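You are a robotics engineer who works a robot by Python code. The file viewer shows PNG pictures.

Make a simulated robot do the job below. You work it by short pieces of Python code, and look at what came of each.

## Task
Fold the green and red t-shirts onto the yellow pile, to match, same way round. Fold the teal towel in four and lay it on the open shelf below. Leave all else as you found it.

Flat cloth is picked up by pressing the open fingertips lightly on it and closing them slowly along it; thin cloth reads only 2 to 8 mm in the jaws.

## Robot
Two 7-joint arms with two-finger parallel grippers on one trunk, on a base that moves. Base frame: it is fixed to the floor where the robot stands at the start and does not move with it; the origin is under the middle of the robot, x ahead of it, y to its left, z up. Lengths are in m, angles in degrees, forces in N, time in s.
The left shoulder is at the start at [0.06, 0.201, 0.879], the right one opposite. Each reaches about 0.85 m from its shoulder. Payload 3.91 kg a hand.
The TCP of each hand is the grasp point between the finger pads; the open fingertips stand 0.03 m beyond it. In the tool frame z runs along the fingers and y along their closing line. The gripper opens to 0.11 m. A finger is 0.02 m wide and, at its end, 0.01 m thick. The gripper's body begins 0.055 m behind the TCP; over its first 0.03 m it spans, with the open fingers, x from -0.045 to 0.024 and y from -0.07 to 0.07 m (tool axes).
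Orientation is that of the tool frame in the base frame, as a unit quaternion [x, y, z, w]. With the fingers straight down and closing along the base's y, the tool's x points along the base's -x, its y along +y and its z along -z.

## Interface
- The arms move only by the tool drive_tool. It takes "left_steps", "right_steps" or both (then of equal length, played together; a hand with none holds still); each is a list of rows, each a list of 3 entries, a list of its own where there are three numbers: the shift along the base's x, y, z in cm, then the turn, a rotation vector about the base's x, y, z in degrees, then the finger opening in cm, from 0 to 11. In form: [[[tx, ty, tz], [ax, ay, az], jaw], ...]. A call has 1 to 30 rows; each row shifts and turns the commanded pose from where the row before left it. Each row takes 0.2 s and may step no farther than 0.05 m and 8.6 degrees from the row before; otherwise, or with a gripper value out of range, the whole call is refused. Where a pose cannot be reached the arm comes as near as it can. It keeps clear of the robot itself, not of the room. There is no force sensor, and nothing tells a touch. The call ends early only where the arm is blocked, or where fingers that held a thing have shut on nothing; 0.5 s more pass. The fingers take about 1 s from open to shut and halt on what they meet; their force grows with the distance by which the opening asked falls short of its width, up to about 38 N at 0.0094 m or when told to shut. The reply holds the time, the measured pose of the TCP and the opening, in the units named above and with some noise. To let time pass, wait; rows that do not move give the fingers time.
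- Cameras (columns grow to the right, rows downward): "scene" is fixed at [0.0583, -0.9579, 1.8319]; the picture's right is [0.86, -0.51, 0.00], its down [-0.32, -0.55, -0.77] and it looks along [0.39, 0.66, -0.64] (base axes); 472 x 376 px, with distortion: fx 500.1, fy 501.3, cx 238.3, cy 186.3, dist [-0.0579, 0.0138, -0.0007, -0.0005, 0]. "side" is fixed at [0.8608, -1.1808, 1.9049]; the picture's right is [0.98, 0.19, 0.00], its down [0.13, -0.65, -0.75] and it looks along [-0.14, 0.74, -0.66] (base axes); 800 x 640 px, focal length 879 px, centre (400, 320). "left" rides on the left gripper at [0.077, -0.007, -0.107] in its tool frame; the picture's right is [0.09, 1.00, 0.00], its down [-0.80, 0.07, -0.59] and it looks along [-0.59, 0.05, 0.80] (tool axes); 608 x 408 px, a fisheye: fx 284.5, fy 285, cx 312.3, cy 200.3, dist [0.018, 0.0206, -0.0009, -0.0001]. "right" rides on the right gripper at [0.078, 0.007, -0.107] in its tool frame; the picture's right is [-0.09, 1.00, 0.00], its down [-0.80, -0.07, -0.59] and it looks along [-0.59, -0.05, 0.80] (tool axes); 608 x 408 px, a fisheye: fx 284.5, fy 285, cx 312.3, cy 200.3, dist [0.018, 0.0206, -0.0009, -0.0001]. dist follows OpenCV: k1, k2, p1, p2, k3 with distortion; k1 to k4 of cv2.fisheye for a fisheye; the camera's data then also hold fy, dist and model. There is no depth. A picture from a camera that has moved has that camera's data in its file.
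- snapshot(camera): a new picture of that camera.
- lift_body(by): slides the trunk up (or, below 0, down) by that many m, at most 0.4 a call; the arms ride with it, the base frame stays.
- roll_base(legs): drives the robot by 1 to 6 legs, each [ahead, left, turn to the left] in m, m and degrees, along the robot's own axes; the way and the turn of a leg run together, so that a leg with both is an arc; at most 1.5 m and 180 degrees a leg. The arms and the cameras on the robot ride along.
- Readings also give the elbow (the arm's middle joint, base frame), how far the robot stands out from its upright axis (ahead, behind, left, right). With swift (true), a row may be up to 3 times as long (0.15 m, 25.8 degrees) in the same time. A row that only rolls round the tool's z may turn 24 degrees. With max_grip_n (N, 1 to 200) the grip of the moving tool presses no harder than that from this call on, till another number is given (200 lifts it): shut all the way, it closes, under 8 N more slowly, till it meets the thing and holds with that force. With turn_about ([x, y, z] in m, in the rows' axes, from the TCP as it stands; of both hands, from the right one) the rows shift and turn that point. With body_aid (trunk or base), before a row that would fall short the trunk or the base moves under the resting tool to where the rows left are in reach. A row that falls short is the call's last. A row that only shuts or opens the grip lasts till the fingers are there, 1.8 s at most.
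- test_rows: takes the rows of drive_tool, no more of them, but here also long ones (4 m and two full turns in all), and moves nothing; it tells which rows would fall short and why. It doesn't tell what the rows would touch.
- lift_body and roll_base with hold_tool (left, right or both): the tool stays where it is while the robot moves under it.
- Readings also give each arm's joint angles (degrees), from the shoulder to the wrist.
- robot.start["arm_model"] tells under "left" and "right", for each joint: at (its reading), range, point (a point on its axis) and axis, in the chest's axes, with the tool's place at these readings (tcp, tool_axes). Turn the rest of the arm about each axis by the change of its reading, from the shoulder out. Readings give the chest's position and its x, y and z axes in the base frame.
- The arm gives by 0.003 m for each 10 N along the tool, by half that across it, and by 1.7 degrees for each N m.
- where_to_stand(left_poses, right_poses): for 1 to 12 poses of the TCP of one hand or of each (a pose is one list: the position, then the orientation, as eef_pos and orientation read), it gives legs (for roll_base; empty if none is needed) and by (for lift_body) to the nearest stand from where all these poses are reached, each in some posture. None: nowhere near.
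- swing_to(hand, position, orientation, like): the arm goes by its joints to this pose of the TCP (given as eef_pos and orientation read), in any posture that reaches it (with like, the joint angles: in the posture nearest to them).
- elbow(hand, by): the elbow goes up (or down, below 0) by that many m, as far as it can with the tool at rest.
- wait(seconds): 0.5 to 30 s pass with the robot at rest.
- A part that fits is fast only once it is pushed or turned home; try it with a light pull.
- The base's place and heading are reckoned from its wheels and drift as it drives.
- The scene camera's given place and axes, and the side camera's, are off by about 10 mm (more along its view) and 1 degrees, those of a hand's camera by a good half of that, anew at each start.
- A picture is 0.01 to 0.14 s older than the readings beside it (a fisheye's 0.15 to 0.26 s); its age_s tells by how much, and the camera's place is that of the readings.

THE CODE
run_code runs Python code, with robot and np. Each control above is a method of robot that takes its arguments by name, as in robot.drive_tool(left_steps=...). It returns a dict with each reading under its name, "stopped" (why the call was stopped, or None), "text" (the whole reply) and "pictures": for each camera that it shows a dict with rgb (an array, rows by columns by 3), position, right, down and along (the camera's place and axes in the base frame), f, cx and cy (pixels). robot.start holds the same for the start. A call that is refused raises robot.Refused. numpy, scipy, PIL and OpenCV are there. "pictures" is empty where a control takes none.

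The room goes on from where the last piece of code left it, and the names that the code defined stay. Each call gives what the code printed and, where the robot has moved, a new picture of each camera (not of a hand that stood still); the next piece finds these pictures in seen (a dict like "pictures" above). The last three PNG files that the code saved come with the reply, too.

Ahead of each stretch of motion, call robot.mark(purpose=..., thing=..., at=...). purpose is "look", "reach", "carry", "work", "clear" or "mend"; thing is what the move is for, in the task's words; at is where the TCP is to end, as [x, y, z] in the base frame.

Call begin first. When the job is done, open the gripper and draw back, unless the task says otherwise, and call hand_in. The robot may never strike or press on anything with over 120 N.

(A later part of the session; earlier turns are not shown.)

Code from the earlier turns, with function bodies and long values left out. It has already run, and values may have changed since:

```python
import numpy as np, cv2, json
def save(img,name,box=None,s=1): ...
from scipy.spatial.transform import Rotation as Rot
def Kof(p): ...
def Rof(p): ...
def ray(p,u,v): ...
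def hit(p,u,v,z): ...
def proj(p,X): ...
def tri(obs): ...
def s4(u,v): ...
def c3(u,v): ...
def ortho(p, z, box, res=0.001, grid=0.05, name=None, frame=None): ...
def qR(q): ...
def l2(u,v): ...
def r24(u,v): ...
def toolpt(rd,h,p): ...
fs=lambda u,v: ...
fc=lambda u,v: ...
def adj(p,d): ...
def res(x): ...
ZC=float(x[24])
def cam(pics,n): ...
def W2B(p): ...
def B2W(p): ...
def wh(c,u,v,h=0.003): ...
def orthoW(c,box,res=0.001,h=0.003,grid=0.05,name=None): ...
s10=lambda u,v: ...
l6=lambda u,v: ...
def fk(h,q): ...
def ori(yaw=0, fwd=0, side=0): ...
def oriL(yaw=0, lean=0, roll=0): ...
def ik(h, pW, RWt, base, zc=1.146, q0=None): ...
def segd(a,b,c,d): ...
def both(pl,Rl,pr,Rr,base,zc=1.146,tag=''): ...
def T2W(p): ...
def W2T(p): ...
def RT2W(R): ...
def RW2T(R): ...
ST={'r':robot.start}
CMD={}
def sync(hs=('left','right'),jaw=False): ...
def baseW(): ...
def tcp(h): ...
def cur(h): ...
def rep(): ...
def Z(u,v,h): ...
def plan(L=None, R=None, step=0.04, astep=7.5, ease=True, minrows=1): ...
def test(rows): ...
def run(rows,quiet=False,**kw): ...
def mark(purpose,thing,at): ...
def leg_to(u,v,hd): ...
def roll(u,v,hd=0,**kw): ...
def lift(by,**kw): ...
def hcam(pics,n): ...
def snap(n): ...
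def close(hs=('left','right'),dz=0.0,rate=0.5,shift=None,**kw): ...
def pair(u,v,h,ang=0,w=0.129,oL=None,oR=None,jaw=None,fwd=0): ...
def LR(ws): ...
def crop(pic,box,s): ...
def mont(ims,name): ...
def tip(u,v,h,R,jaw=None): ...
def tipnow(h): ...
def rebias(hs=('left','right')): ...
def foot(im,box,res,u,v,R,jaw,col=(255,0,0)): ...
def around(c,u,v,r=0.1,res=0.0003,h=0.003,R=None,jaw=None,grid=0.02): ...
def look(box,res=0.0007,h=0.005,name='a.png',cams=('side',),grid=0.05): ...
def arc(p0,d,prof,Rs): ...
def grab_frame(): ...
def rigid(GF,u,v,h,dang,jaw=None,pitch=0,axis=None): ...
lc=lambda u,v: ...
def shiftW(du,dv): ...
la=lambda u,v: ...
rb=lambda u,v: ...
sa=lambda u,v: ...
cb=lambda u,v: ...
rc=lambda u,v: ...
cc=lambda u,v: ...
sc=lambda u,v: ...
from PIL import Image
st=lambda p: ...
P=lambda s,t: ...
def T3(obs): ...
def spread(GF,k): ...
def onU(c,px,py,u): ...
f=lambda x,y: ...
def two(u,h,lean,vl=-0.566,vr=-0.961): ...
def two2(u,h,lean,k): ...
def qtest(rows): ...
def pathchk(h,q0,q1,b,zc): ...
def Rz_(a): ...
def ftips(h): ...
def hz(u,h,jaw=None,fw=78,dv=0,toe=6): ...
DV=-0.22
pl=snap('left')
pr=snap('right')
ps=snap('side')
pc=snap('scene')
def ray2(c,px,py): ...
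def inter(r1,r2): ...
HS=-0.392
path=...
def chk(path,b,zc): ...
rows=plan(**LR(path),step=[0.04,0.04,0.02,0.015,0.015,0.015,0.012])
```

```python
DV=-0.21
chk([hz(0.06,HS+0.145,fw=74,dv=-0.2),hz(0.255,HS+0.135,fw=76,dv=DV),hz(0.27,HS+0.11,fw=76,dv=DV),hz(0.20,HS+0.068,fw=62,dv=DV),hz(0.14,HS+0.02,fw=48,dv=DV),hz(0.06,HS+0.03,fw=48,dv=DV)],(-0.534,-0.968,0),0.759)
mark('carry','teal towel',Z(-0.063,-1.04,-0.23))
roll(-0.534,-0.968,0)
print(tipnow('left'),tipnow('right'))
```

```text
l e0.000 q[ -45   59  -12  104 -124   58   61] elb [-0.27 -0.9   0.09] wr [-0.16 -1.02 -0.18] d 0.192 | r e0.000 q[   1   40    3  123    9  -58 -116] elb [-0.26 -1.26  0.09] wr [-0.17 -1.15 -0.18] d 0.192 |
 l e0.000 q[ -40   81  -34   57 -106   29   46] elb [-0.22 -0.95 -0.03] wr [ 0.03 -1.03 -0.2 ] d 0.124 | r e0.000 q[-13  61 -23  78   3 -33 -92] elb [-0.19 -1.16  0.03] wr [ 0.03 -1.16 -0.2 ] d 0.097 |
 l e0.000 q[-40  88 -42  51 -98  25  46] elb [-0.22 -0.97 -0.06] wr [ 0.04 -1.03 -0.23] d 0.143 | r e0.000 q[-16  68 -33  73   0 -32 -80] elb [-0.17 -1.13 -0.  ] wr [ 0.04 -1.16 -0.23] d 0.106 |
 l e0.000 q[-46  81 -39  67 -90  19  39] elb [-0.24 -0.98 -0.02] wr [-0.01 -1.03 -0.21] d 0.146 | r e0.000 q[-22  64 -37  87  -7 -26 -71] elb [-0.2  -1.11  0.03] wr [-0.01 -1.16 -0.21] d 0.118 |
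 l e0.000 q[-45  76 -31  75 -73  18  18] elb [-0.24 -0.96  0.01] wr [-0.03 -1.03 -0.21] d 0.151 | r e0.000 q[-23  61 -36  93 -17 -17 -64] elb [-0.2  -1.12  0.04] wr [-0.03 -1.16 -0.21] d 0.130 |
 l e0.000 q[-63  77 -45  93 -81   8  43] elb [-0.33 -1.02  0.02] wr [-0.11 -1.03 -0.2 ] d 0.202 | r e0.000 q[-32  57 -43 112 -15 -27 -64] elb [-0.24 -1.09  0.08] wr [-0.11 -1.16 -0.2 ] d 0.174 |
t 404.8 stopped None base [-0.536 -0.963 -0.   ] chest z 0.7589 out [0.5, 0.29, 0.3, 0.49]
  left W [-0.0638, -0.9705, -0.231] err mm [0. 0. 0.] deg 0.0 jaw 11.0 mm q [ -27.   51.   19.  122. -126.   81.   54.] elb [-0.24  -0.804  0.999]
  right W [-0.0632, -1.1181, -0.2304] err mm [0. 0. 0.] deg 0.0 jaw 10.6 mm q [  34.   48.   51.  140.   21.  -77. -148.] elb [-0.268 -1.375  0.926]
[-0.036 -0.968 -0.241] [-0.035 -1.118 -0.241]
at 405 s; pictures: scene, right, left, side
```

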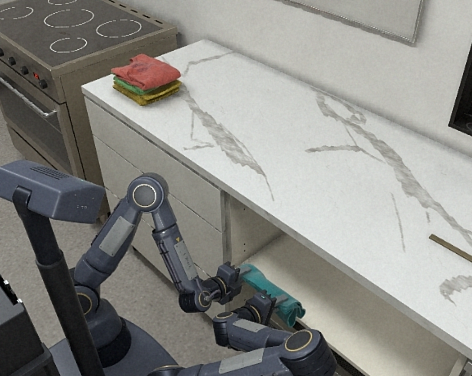

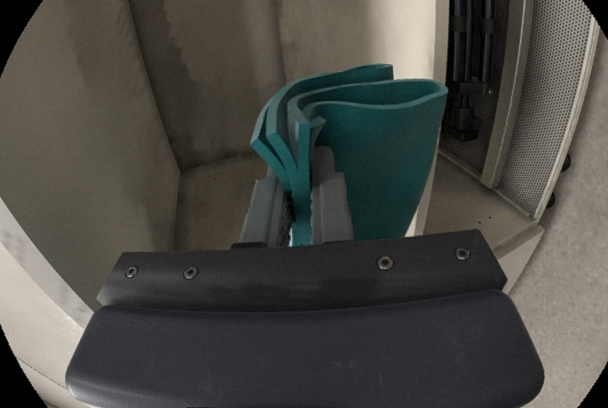

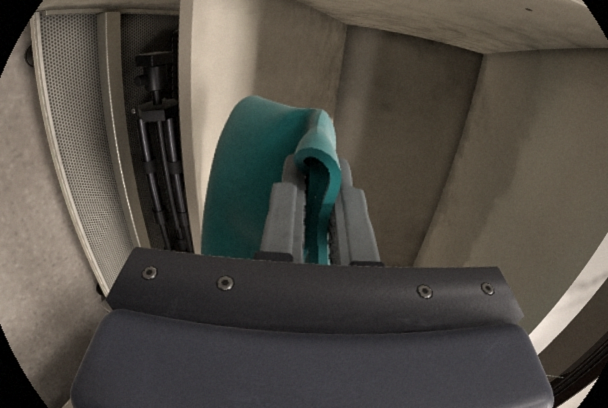

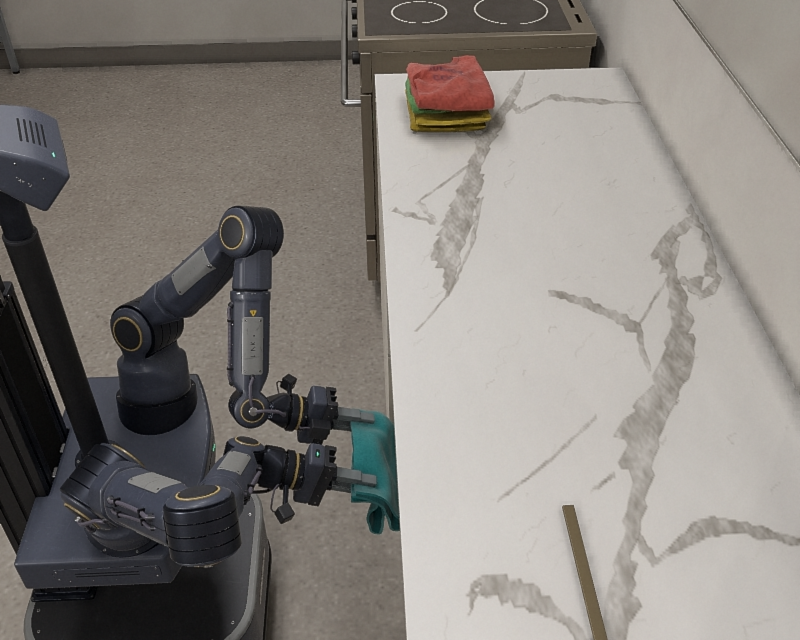

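```python
pl2=snap('left');pr2=snap('right')
def edge(pic,row,x0,x1):
    g=np.asarray(pic['rgb']).astype(float)[row-3:row+4,x0:x1].mean((0,2)); d=np.diff(g); return [(x0+i+0.5,round(d[i],1)) for i in np.argsort(-abs(d))[:5]]
print(edge(pl,60,225,255),edge(pl2,60,170,205)); print(edge(pr,30,370,400),edge(pr2,30,420,455))
```

```text
[(np.float64(230.5), np.float64(49.6)), (np.float64(231.5), np.float64(37.3)), (np.float64(242.5), np.float64(37.2)), (np.float64(229.5), np.float64(19.4)), (np.float64(241.5), np.float64(14.1))] [(np.float64(176.5), np.float64(52.8)), (np.float64(189.5), np.float64(37.7)), (np.float64(177.5), np.float64(33.9)), (np.float64(175.5), np.float64(22.3)), (np.float64(188.5), np.float64(15.9))]
[(np.float64(392.5), np.float64(-70.5)), (np.float64(393.5), np.float64(-45.3)), (np.float64(380.5), np.float64(-30.8)), (np.float64(381.5), np.float64(-29.7)), (np.float64(391.5), np.float64(-19.5))] [(np.float64(448.5), np.float64(-65.5)), (np.float64(449.5), np.float64(-46.0)), (np.float64(435.5), np.float64(-39.3)), (np.float64(436.5), np.float64(-19.5)), (np.float64(434.5), np.float64(-8.3))]
at 405 s; pictures: none, as the robot has not moved
```

```python
print(inter(ray2(pl,242.3,60),ray2(pl2,189.3,60)),inter(ray2(pl,230.7,60),ray2(pl2,176.6,60)))
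print(inter(ray2(pr,381.0,30),ray2(pr2,435.7,30)),inter(ray2(pr,392.7,30),ray2(pr2,448.8,30)))
print(inter(ray2(pc,236.0,268.3),ray2(pl2,189.3,60)),inter(ray2(pc,236.0,268.3),ray2(pr2,435.7,30)))
rows=plan(**LR([hz(0.10,HS+0.138,fw=73,dv=-0.195),hz(0.26,HS+0.128,fw=76,dv=DV)]),step=0.04); t=test(rows)
```

```text
(array([ 0.038, -0.927, -0.394]), array([ 0.038, -0.922, -0.394])) (array([ 0.038, -0.928, -0.411]), array([ 0.038, -0.923, -0.411]))
(array([ 0.035, -1.173, -0.393]), array([ 0.035, -1.178, -0.393])) (array([ 0.035, -1.173, -0.409]), array([ 0.035, -1.178, -0.409]))
(array([ 0.029, -0.844, -0.386]), array([ 0.029, -0.921, -0.386])) (array([ 0.031, -0.842, -0.389]), array([ 0.031, -1.178, -0.389]))
9 rows: every row is in reach
at 405 s; pictures: scene, side
```

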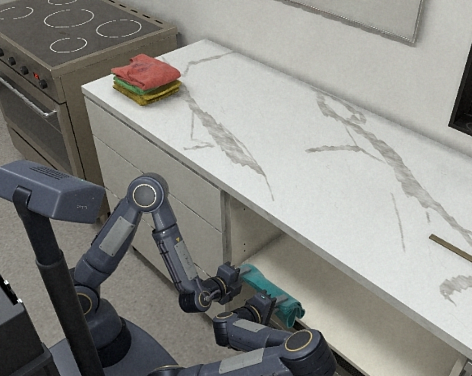

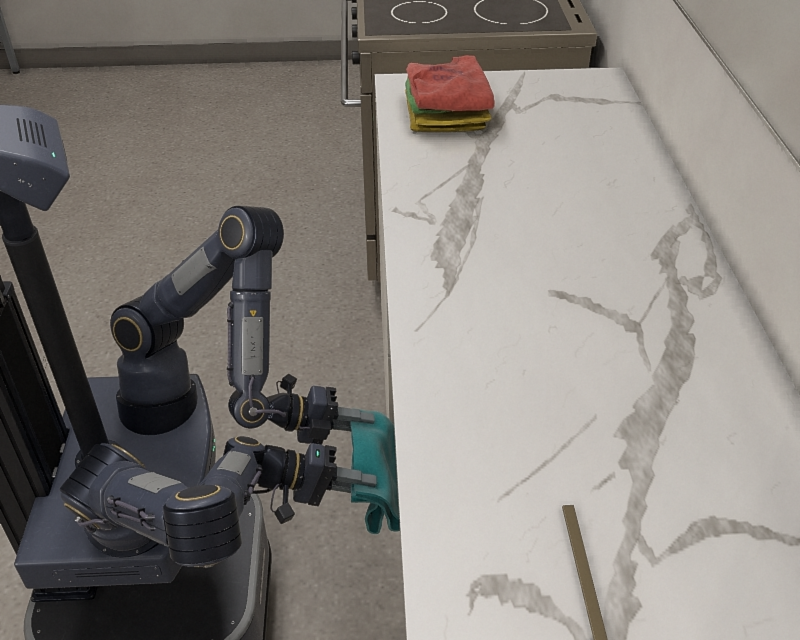

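```python
mark('carry','teal towel',Z(0.23,-1.08,HS+0.135))
run(rows)
print(tipnow('left'),tipnow('right'))
```

```text
t 408.4 stopped None base [-0.536 -0.963 -0.   ] chest z 0.7581 out [0.8, 0.29, 0.29, 0.44]
  left W [0.2316, -1.0095, -0.2566] err mm [0.5 0.5 0.1] deg 0.4 jaw 11.0 mm q [ -20.   78.   10.   56. -132.   48.   28.] elb [-0.165 -0.846  0.863]
  right W [0.2311, -1.1571, -0.2568] err mm [ 0.2  0.9 -0.1] deg 0.4 jaw 10.6 mm q [  21.   65.   35.   77.   12.  -37. -150.] elb [-0.19  -1.319  0.856]
[ 0.26  -1.006 -0.264] [ 0.26  -1.157 -0.264]
at 409 s; pictures: scene, right, left, side
```

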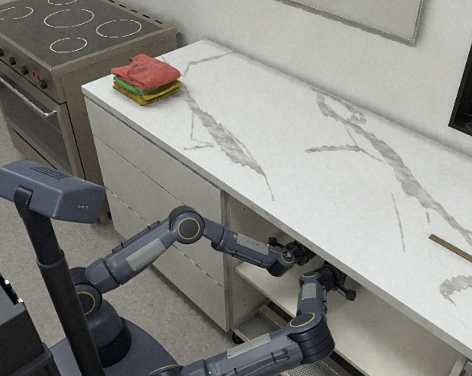

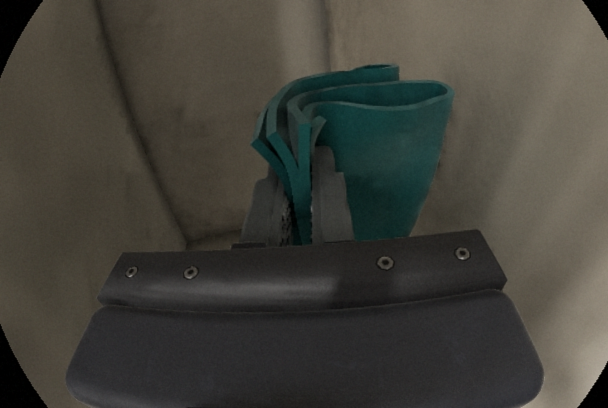

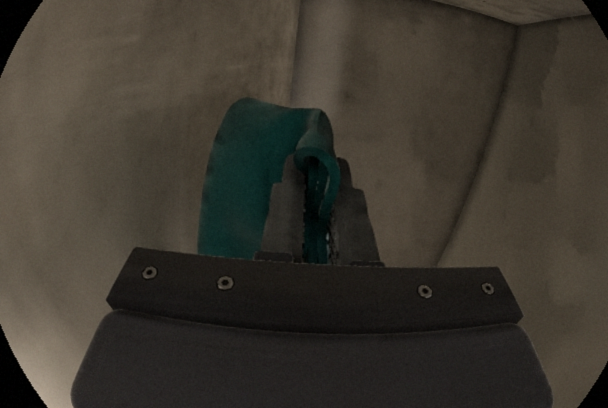

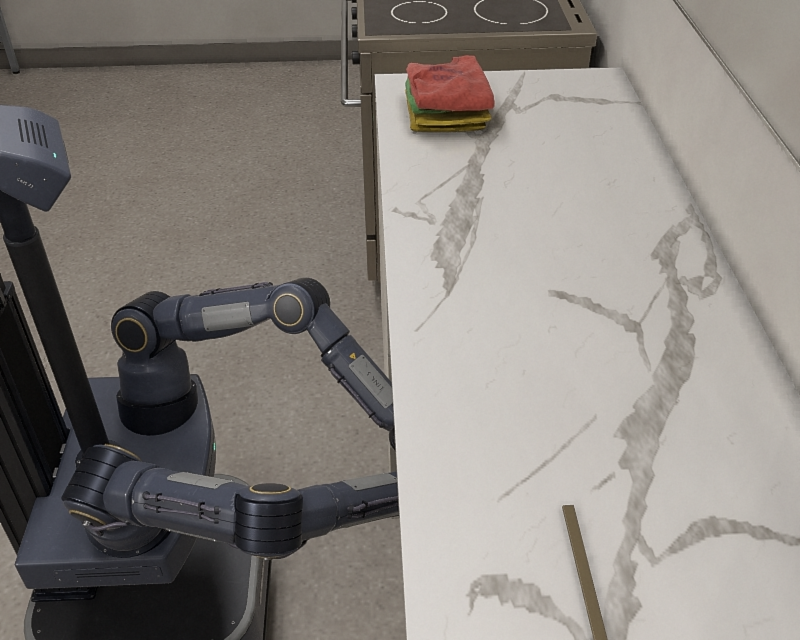

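```python
p1=[hz(0.252,HS+0.102,fw=75,dv=DV),hz(0.222,HS+0.092,fw=71,dv=DV),hz(0.195,HS+0.08,fw=66,dv=DV)]
p2=[hz(0.162,HS+0.054,fw=57,dv=DV),hz(0.138,HS+0.022,fw=48,dv=DV)]
t=test(plan(**LR(p1+p2),step=0.013))
rows=plan(**LR(p1),step=0.013)
if 'every row' in t:
    mark('carry','teal towel',Z(0.168,-1.08,HS+0.092))
    run(rows); print(tipnow('left'),tipnow('right'))
def bright(p,g=2.0,s=1.5): return cv2.resize(np.clip(np.asarray(p['rgb']).astype(float)*g,0,255).astype(np.uint8),None,fx=s,fy=s,interpolation=cv2.INTER_CUBIC)
pl3=snap('left');pr3=snap('right'); mont([bright(pl3),bright(pr3)],'a.png')
```

```text
14 rows: every row is in reach
t 410.7 stopped None base [-0.536 -0.963 -0.   ] chest z 0.7587 out [0.74, 0.29, 0.29, 0.44]
  left W [0.1677, -1.0093, -0.3001] err mm [-0.1  0.6 -0.3] deg 0.5 jaw 11.0 mm q [ -19.   74.   12.   71. -128.   52.   31.] elb [-0.168 -0.832  0.885]
  right W [0.168, -1.1569, -0.2997] err mm [0.4 1.1 0.1] deg 0.3 jaw 10.6 mm q [  20.   59.   28.   90.   18.  -38. -148.] elb [-0.203 -1.322  0.887]
[ 0.195 -1.006 -0.312] [ 0.195 -1.157 -0.312]
at 411 s; pictures: scene, right, left, side, a.png
```

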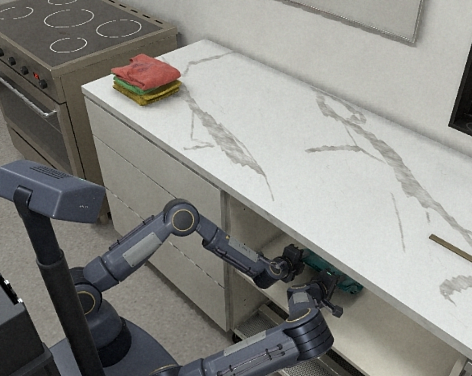

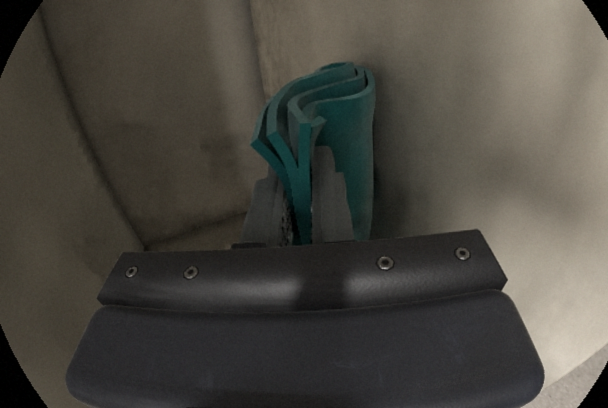

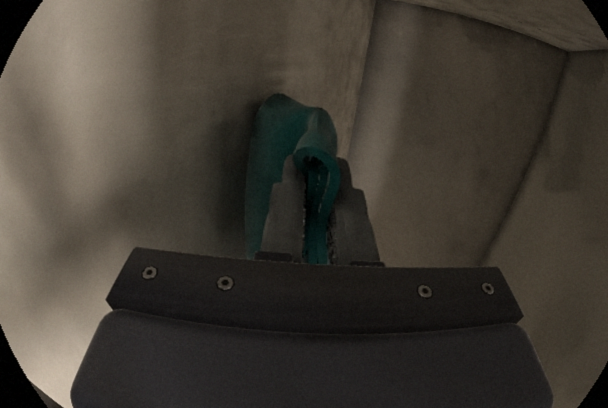

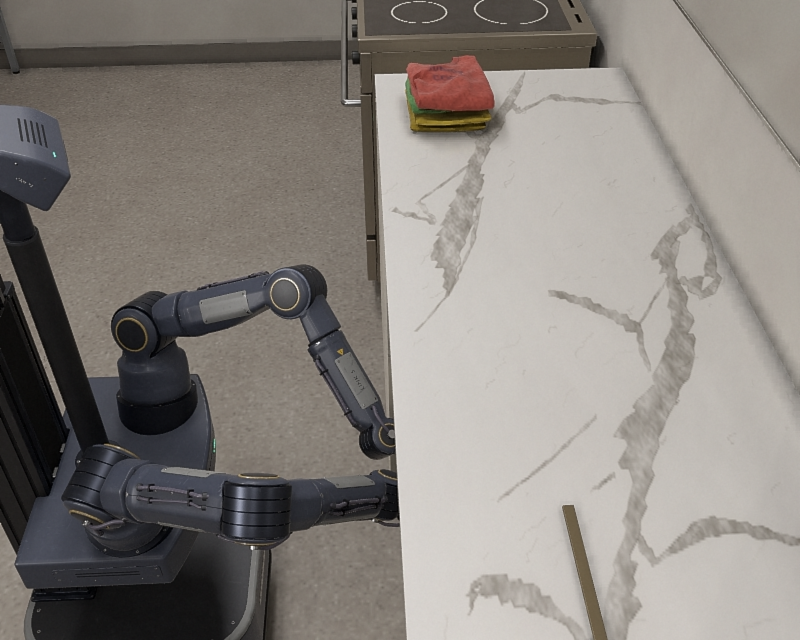

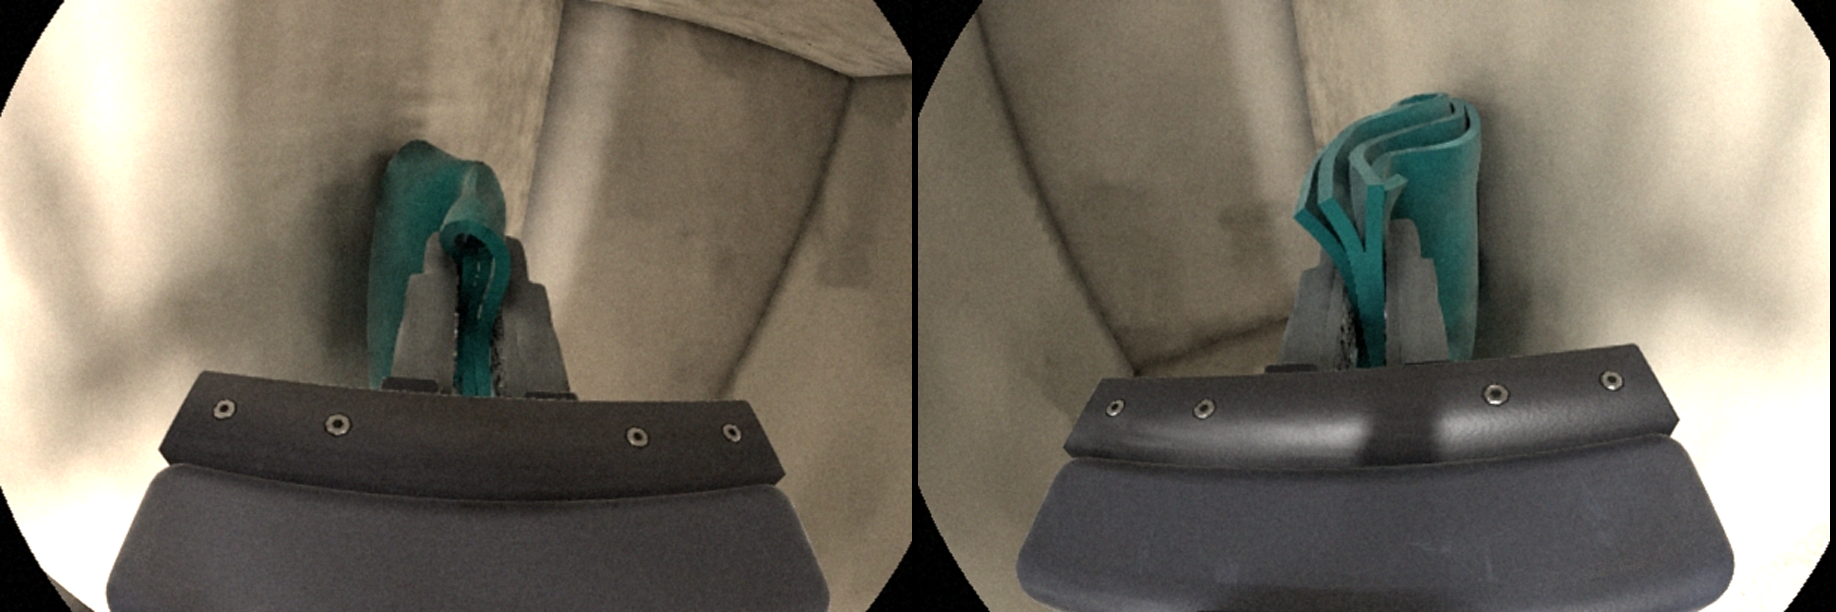

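```python
rows=plan(**LR(p2),step=0.014); t=qtest(rows); print(t)
if 'every row' in t:
    mark('carry','teal towel',Z(0.116,-1.08,HS+0.042))
    run(rows); print(tipnow('left'),tipnow('right'))
pl4=snap('left');pr4=snap('right'); mont([bright(pl4,1.6),bright(pr4,1.6)],'a.png')
pc4=snap('scene'); mont([crop(pc4,(230,220,400,360),6)],'c.png')
```

```text
every row is in reach
t 413.3 stopped None base [-0.536 -0.963 -0.   ] chest z 0.7587 out [0.68, 0.29, 0.29, 0.38]
  left W [0.1161, -1.0089, -0.3497] err mm [0.3 0.5 0.2] deg 0.4 jaw 11.0 mm q [ -17.   72.   17.   76. -110.   48.   18.] elb [-0.167 -0.815  0.889]
  right W [0.1154, -1.1568, -0.3507] err mm [-0.3  1.2 -0.8] deg 0.6 jaw 10.6 mm q [   9.   54.   10.   95.   38.  -26. -149.] elb [-0.205 -1.274  0.933]
[ 0.138 -1.007 -0.37 ] [ 0.138 -1.157 -0.371]
at 413 s; pictures: scene, right, left, side, a.png, c.png
```

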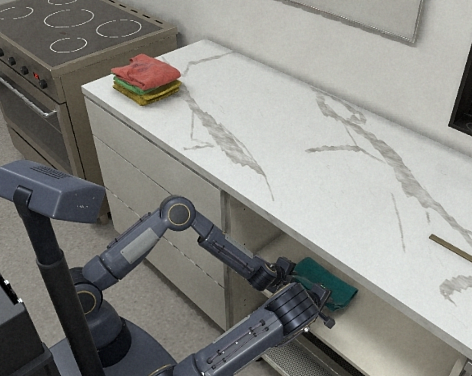

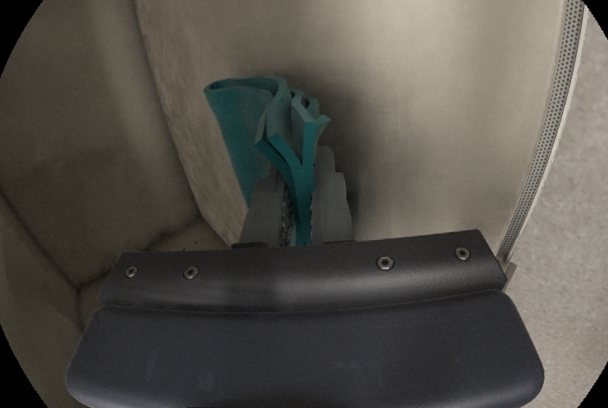

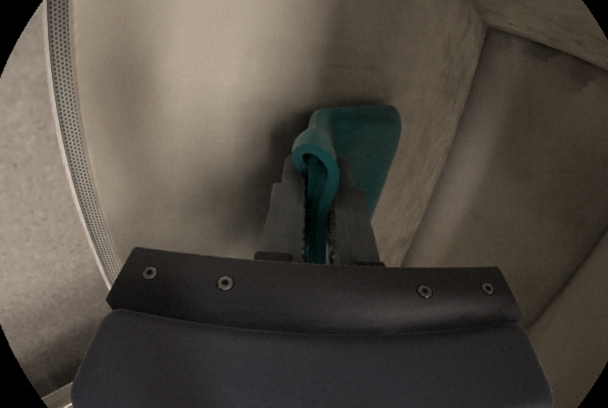

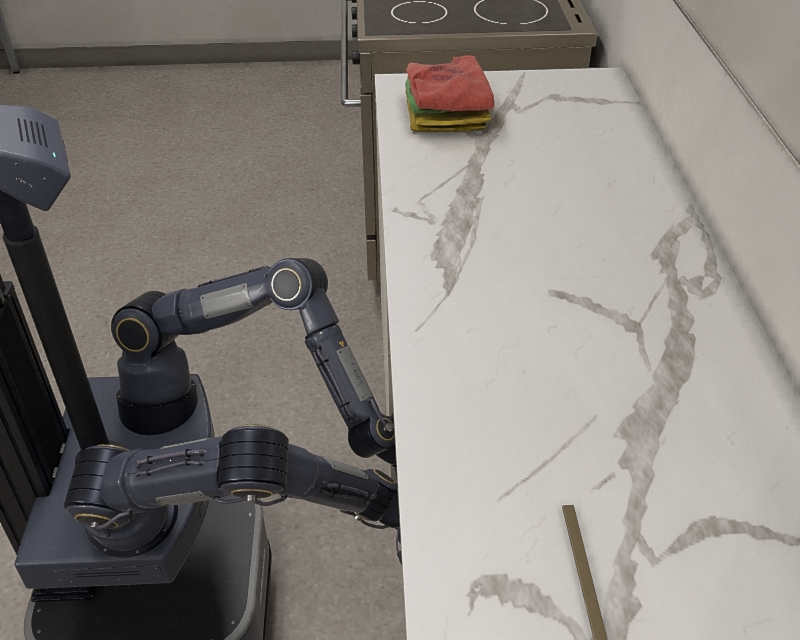

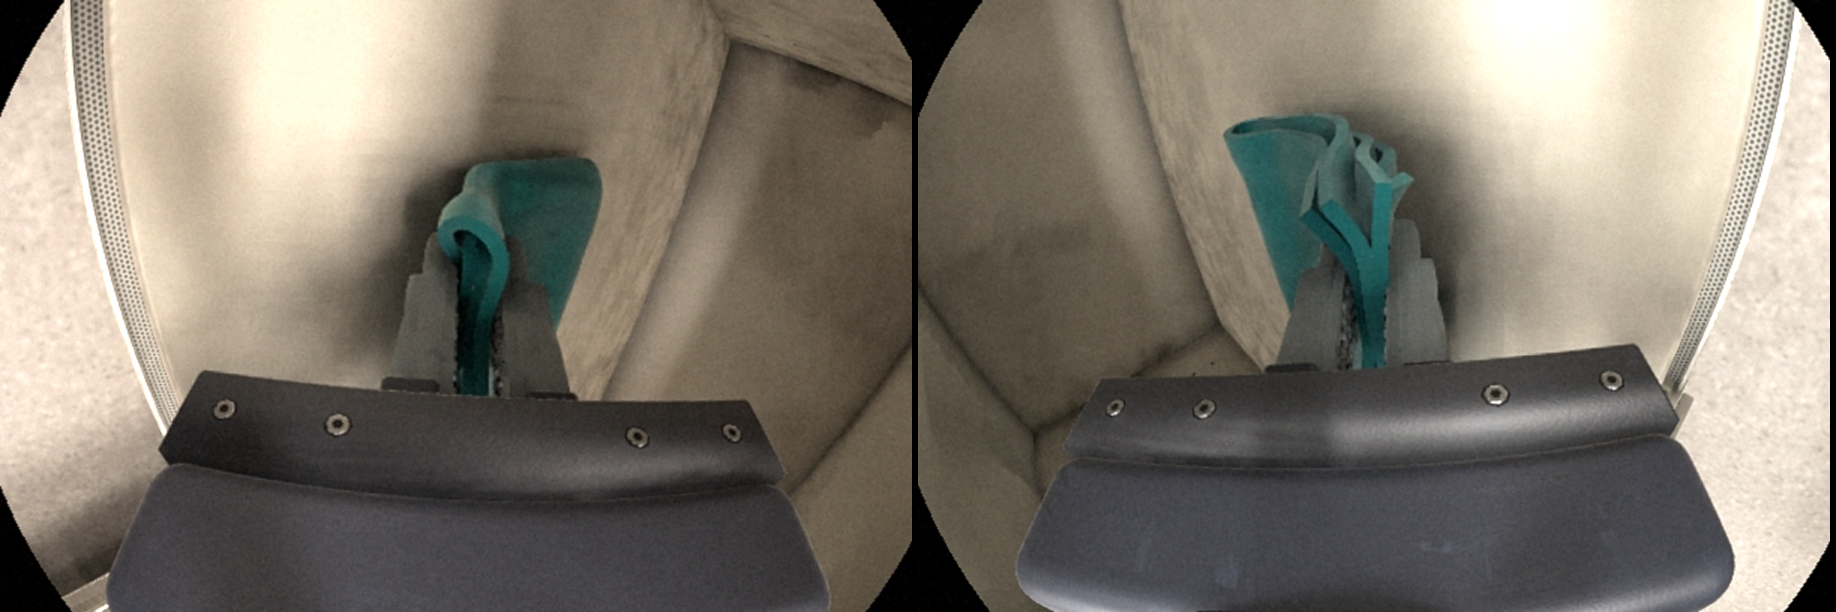

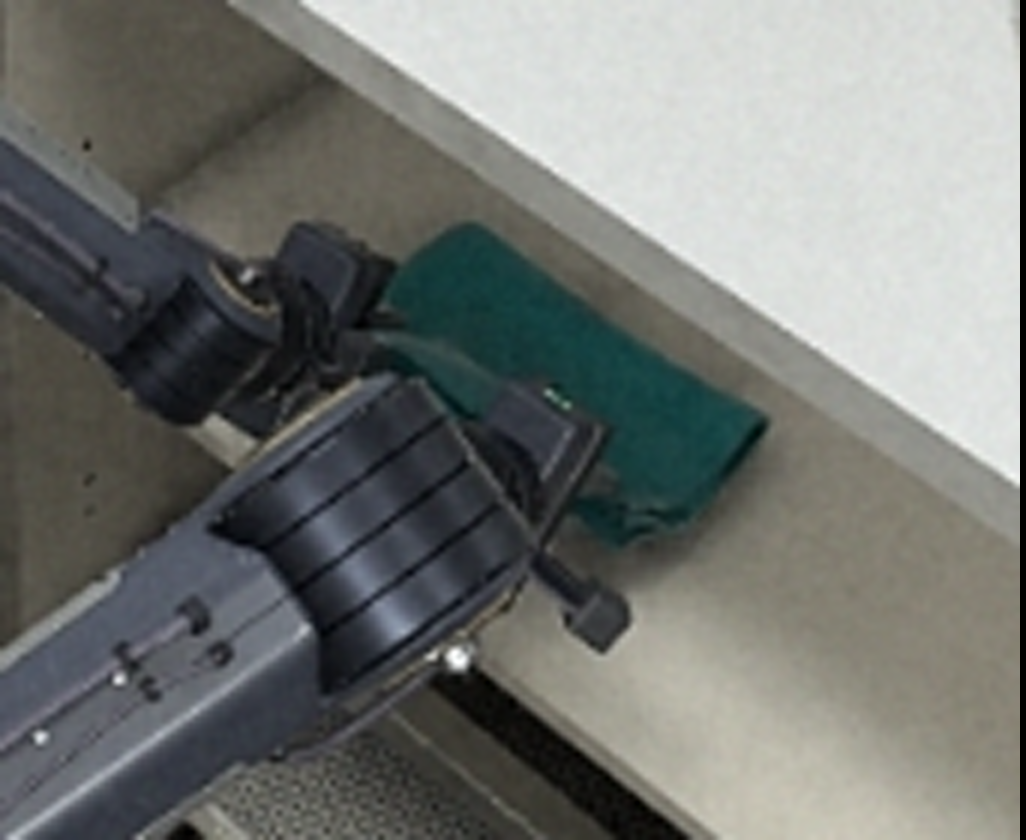

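```python
p3=[hz(0.137,HS+0.029,jaw=3.2,fw=48,dv=DV)]
p4=[hz(0.105,HS+0.036,fw=48,dv=DV),hz(0.07,HS+0.052,fw=48,dv=DV),hz(0.03,HS+0.085,fw=48,dv=DV,jaw=3.2)]
t=test(plan(**LR(p3+p4),step=0.012))
if 'every row' in t:
    mark('clear','teal towel',Z(0.008,-1.08,HS+0.105))
    r1=plan(**LR(p3),minrows=3)
    sv={h:list(CMD[h]) for h in CMD}
    for h,v in r1.items():
        for a,b,c in v: CMD[h]=[CMD[h][0]+np.array(a)/100,Rot.from_rotvec(b,degrees=True).as_matrix()@CMD[h][1],c]
    r2=plan(**LR(p4),step=[0.009,0.012,0.02])
    for h in sv: CMD[h]=sv[h]
    rows={h:r1[h]+[[[0,0,0],[0,0,0],3.2]]+r2[h] for h in r1}
    run(rows); print(tipnow('left'),tipnow('right'))
pl5=snap('left');pr5=snap('right'); mont([bright(pl5,1.5),bright(pr5,1.5)],'a.png')
pc5=snap('scene'); mont([crop(pc5,(230,220,400,360),6)],'c.png')
```

```text
13 rows: every row is in reach
t 416.7 stopped None base [-0.536 -0.963 -0.   ] chest z 0.7588 out [0.58, 0.29, 0.29, 0.39]
  left W [0.0075, -1.0081, -0.2866] err mm [-0.3  1.3  0.3] deg 0.3 jaw 32.0 mm q [ -21.   57.   21.  100. -108.   58.   28.] elb [-0.21  -0.796  0.966]
  right W [0.0075, -1.1571, -0.2874] err mm [-0.2  0.9 -0.5] deg 0.1 jaw 32.5 mm q [   8.   35.   12.  119.   39.  -31. -144.] elb [-0.282 -1.288  1.008]
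[ 0.03  -1.006 -0.307] [ 0.03  -1.157 -0.308]
at 417 s; pictures: scene, right, left, side, a.png, c.png
```

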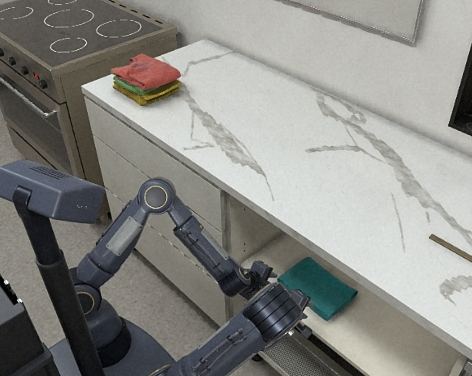

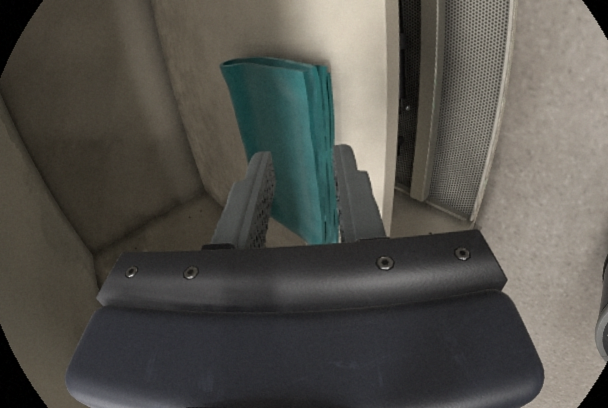

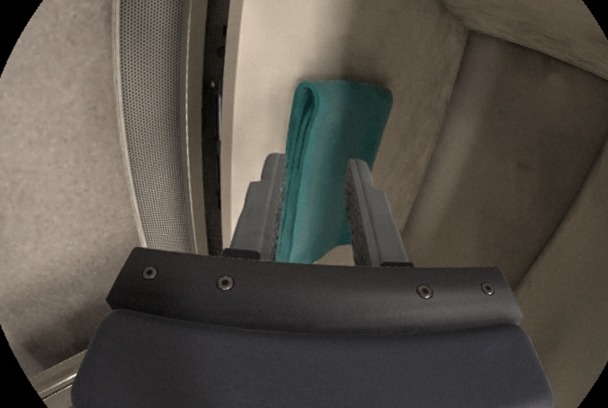

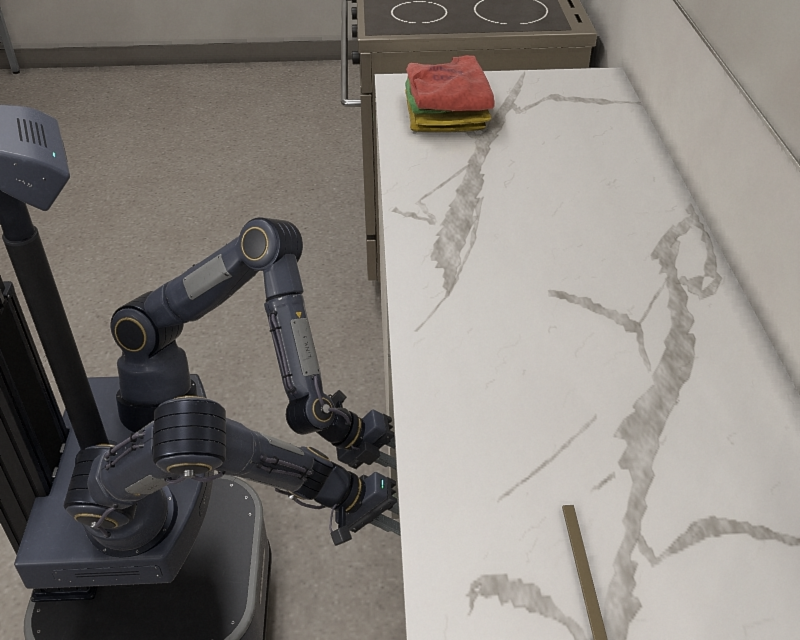

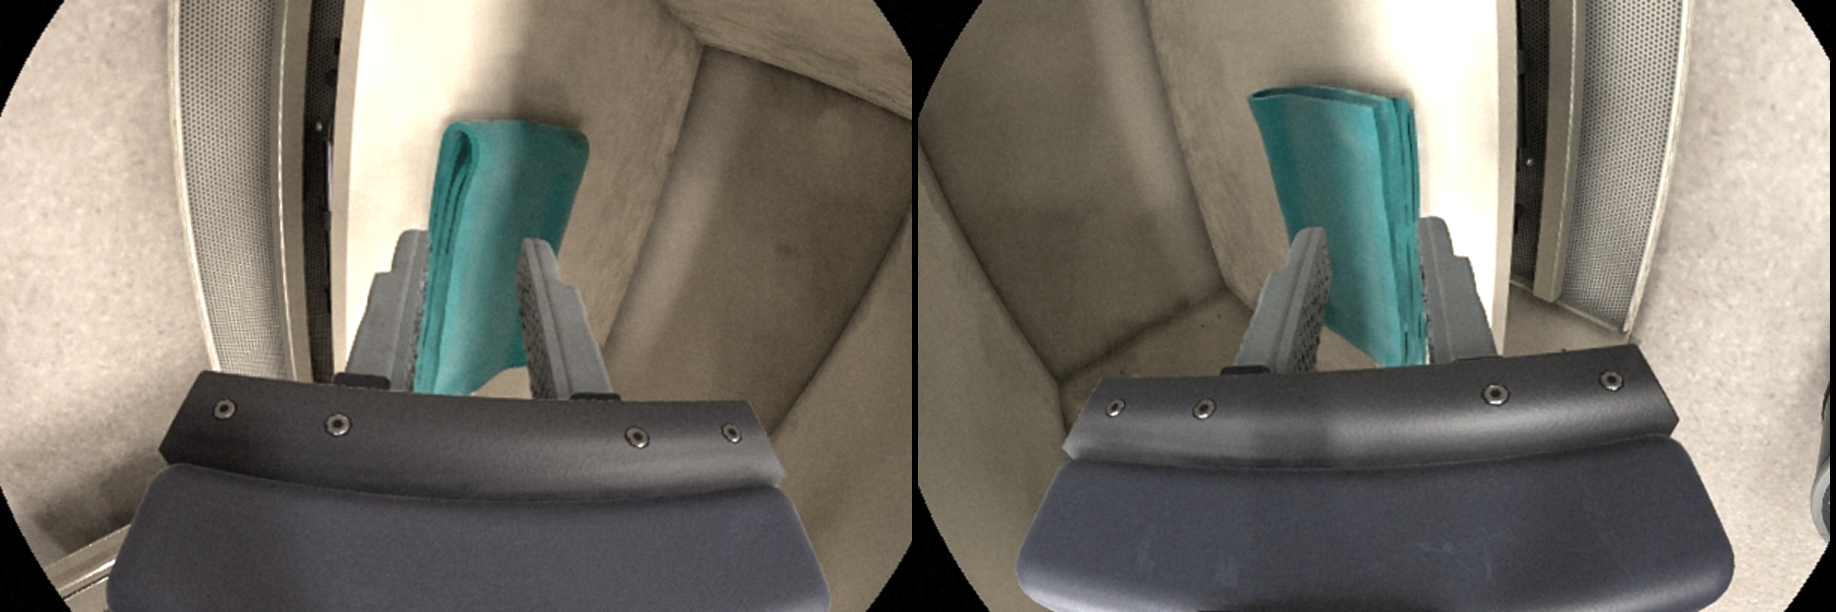

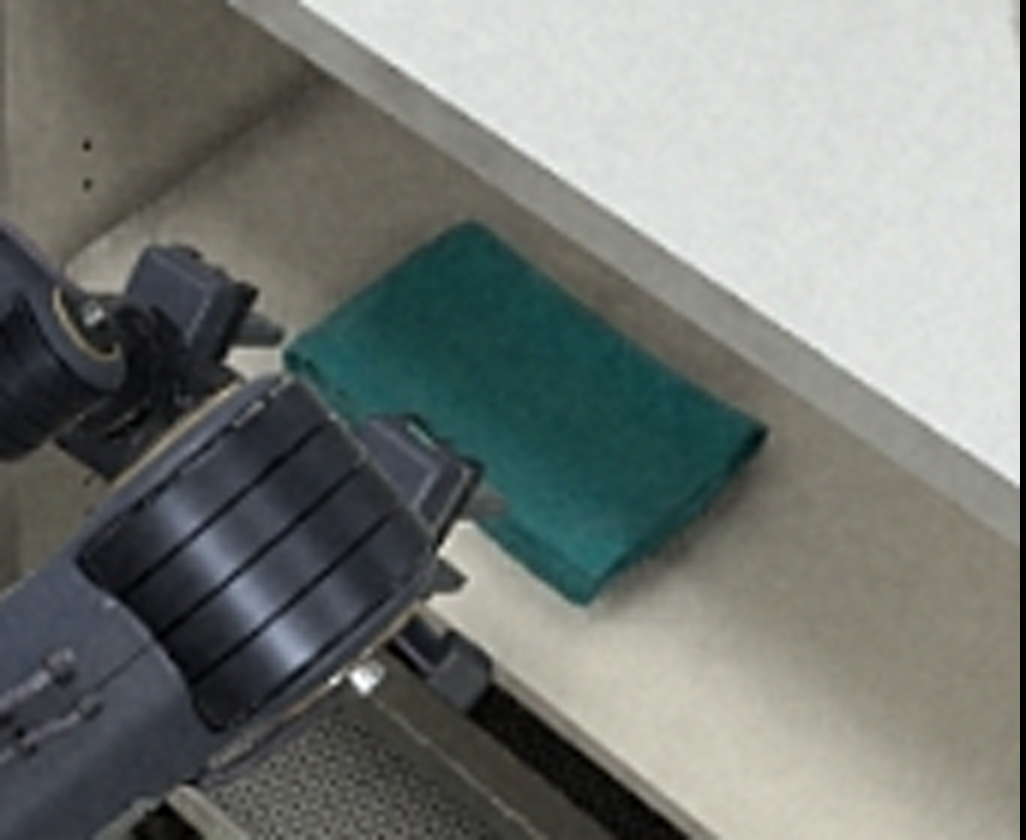

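```python
def cb_(p,box,s,g=1.4): return np.clip(crop(p,box,s).astype(float)*g,0,255).astype(np.uint8)
mont([cb_(pl5,(260,60,410,280),4.5),cb_(pr5,(205,40,355,260),4.5)],'a.png')
for nm,(px,py) in dict(far_left=(230+470/6,220+222/6),far_right=(230+767/6,220+430/6),near_right=(230+587/6,220+603/6),near_left=(230+284/6,220+355/6)).items():
    print(nm,(wh(pc5,px,py,HS+0.015)-[0,0,ZC]).round(3))
print('R cam near corner',(wh(pr5,328,66,HS+0.003)-[0,0,ZC]).round(3),'far',(wh(pr5,221,66,HS+0.02)-[0,0,ZC]).round(3))
print('L cam near corner',(wh(pl5,297,84,HS+0.008)-[0,0,ZC]).round(3),'far',(wh(pl5,391,92,HS+0.015)-[0,0,ZC]).round(3))
ps5=snap('side'); mont([crop(ps5,(385,40,515,150),7),crop(pc5,(95,40,195,120),9)],'c.png')
```

```text
far_left [ 0.24  -0.987 -0.377]
far_right [ 0.239 -1.199 -0.377]
near_right [ 0.081 -1.201 -0.377]
near_left [ 0.09  -0.98  -0.377]
R cam near corner [ 0.088 -1.191 -0.389] far [ 0.256 -1.189 -0.372]
L cam near corner [ 0.088 -0.977 -0.384] far [ 0.248 -0.984 -0.377]
at 417 s; pictures: a.png, c.png
```

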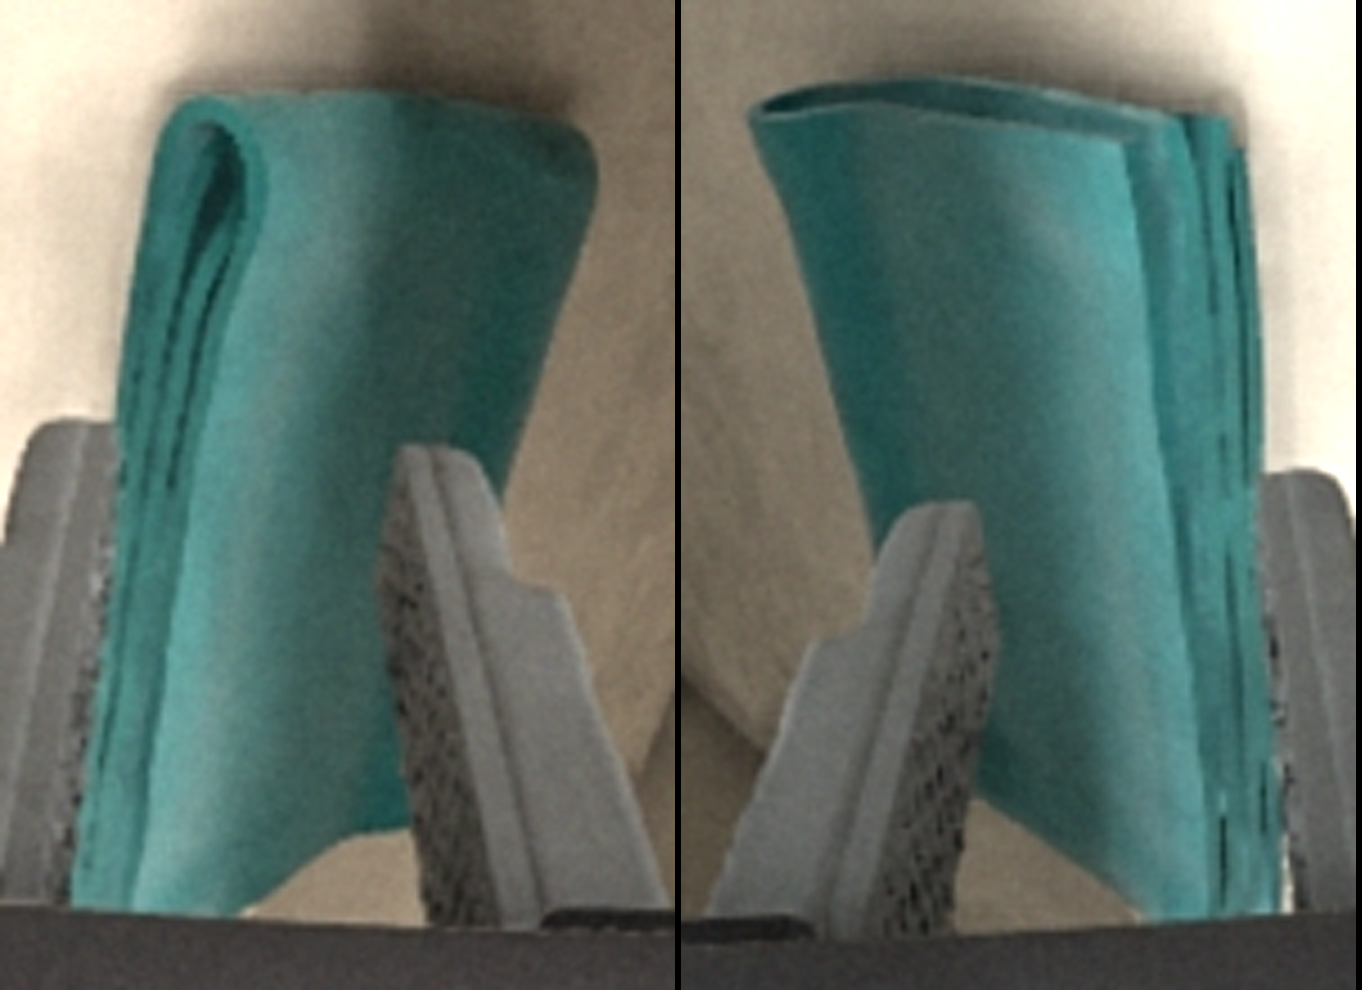

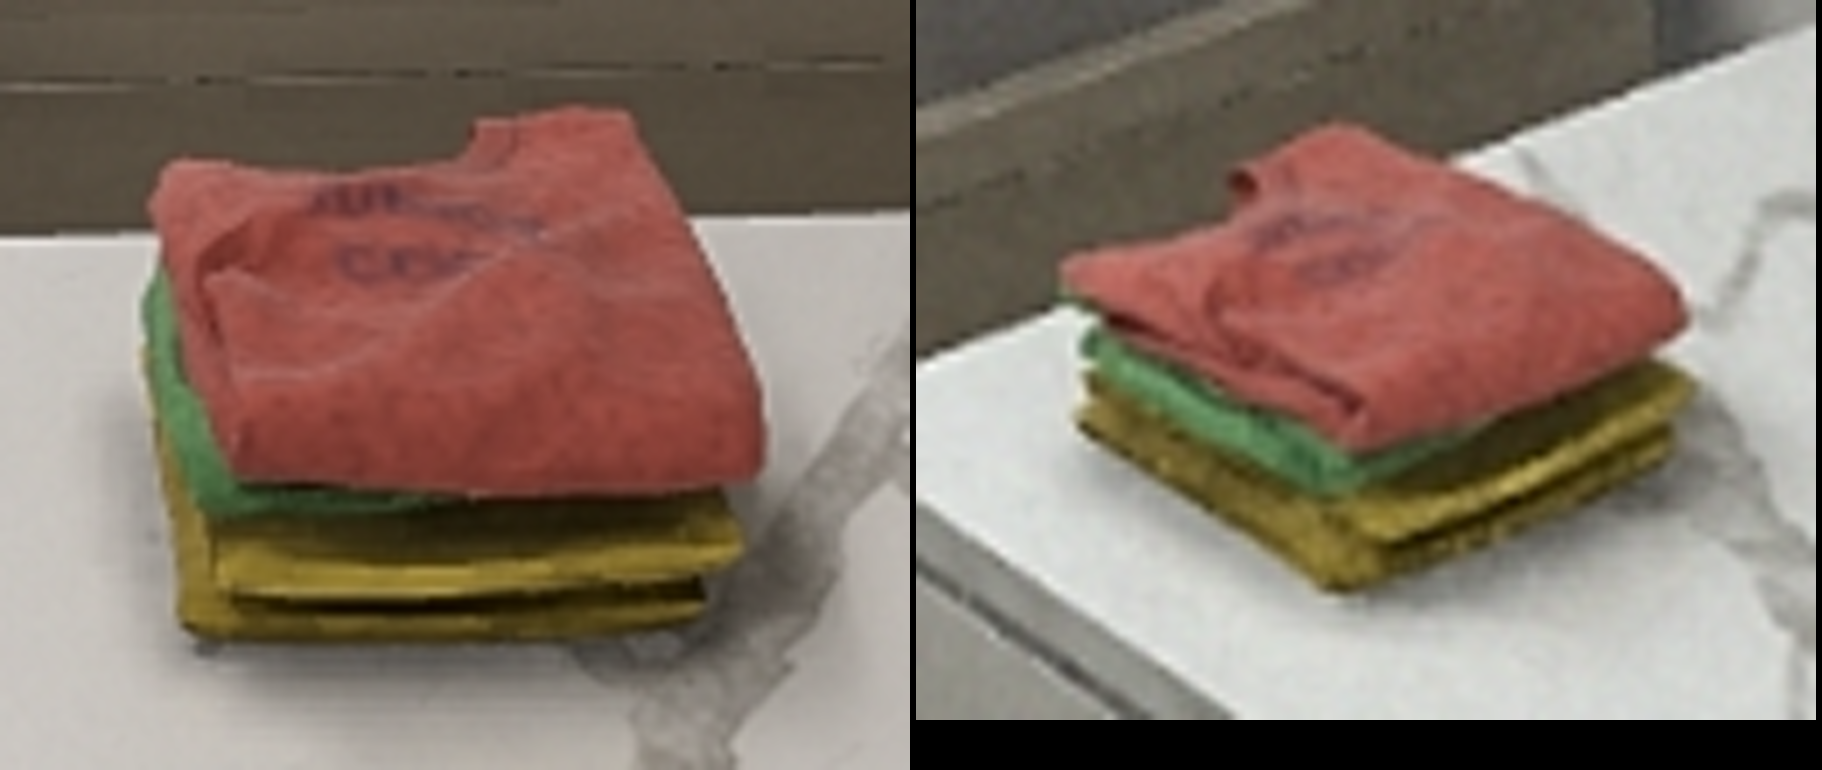

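```python
rows=plan(**LR([hz(-0.09,HS+0.115,jaw=8,fw=48,dv=DV)]),step=0.03); t=test(rows)
if 'every row' in t:
    mark('clear','teal towel',Z(-0.112,-1.08,HS+0.135))
    run(rows)
pl6=snap('left');pr6=snap('right'); mont([bright(pl6,1.2),bright(pr6,1.2)],'a.png')
pc6=snap('scene'); mont([crop(pc6,(0,0,472,376),2.5)],'c.png')
```

```text
6 rows: every row is in reach
t 418.9 stopped None base [-0.536 -0.963 -0.   ] chest z 0.7584 out [0.48, 0.29, 0.3, 0.4]
  left W [-0.1119, -1.0085, -0.2572] err mm [ 0.3  0.8 -0.3] deg 0.2 jaw 79.8 mm q [ -28.   49.   27.  118. -102.   68.   40.] elb [-0.249 -0.8    1.008]
  right W [-0.1128, -1.1575, -0.2575] err mm [-0.5  0.5 -0.6] deg 0.3 jaw 80.0 mm q [  10.   19.   17.  142.   37.  -37. -137.] elb [-0.365 -1.295  1.052]
at 419 s; pictures: scene, right, left, side, a.png, c.png
```

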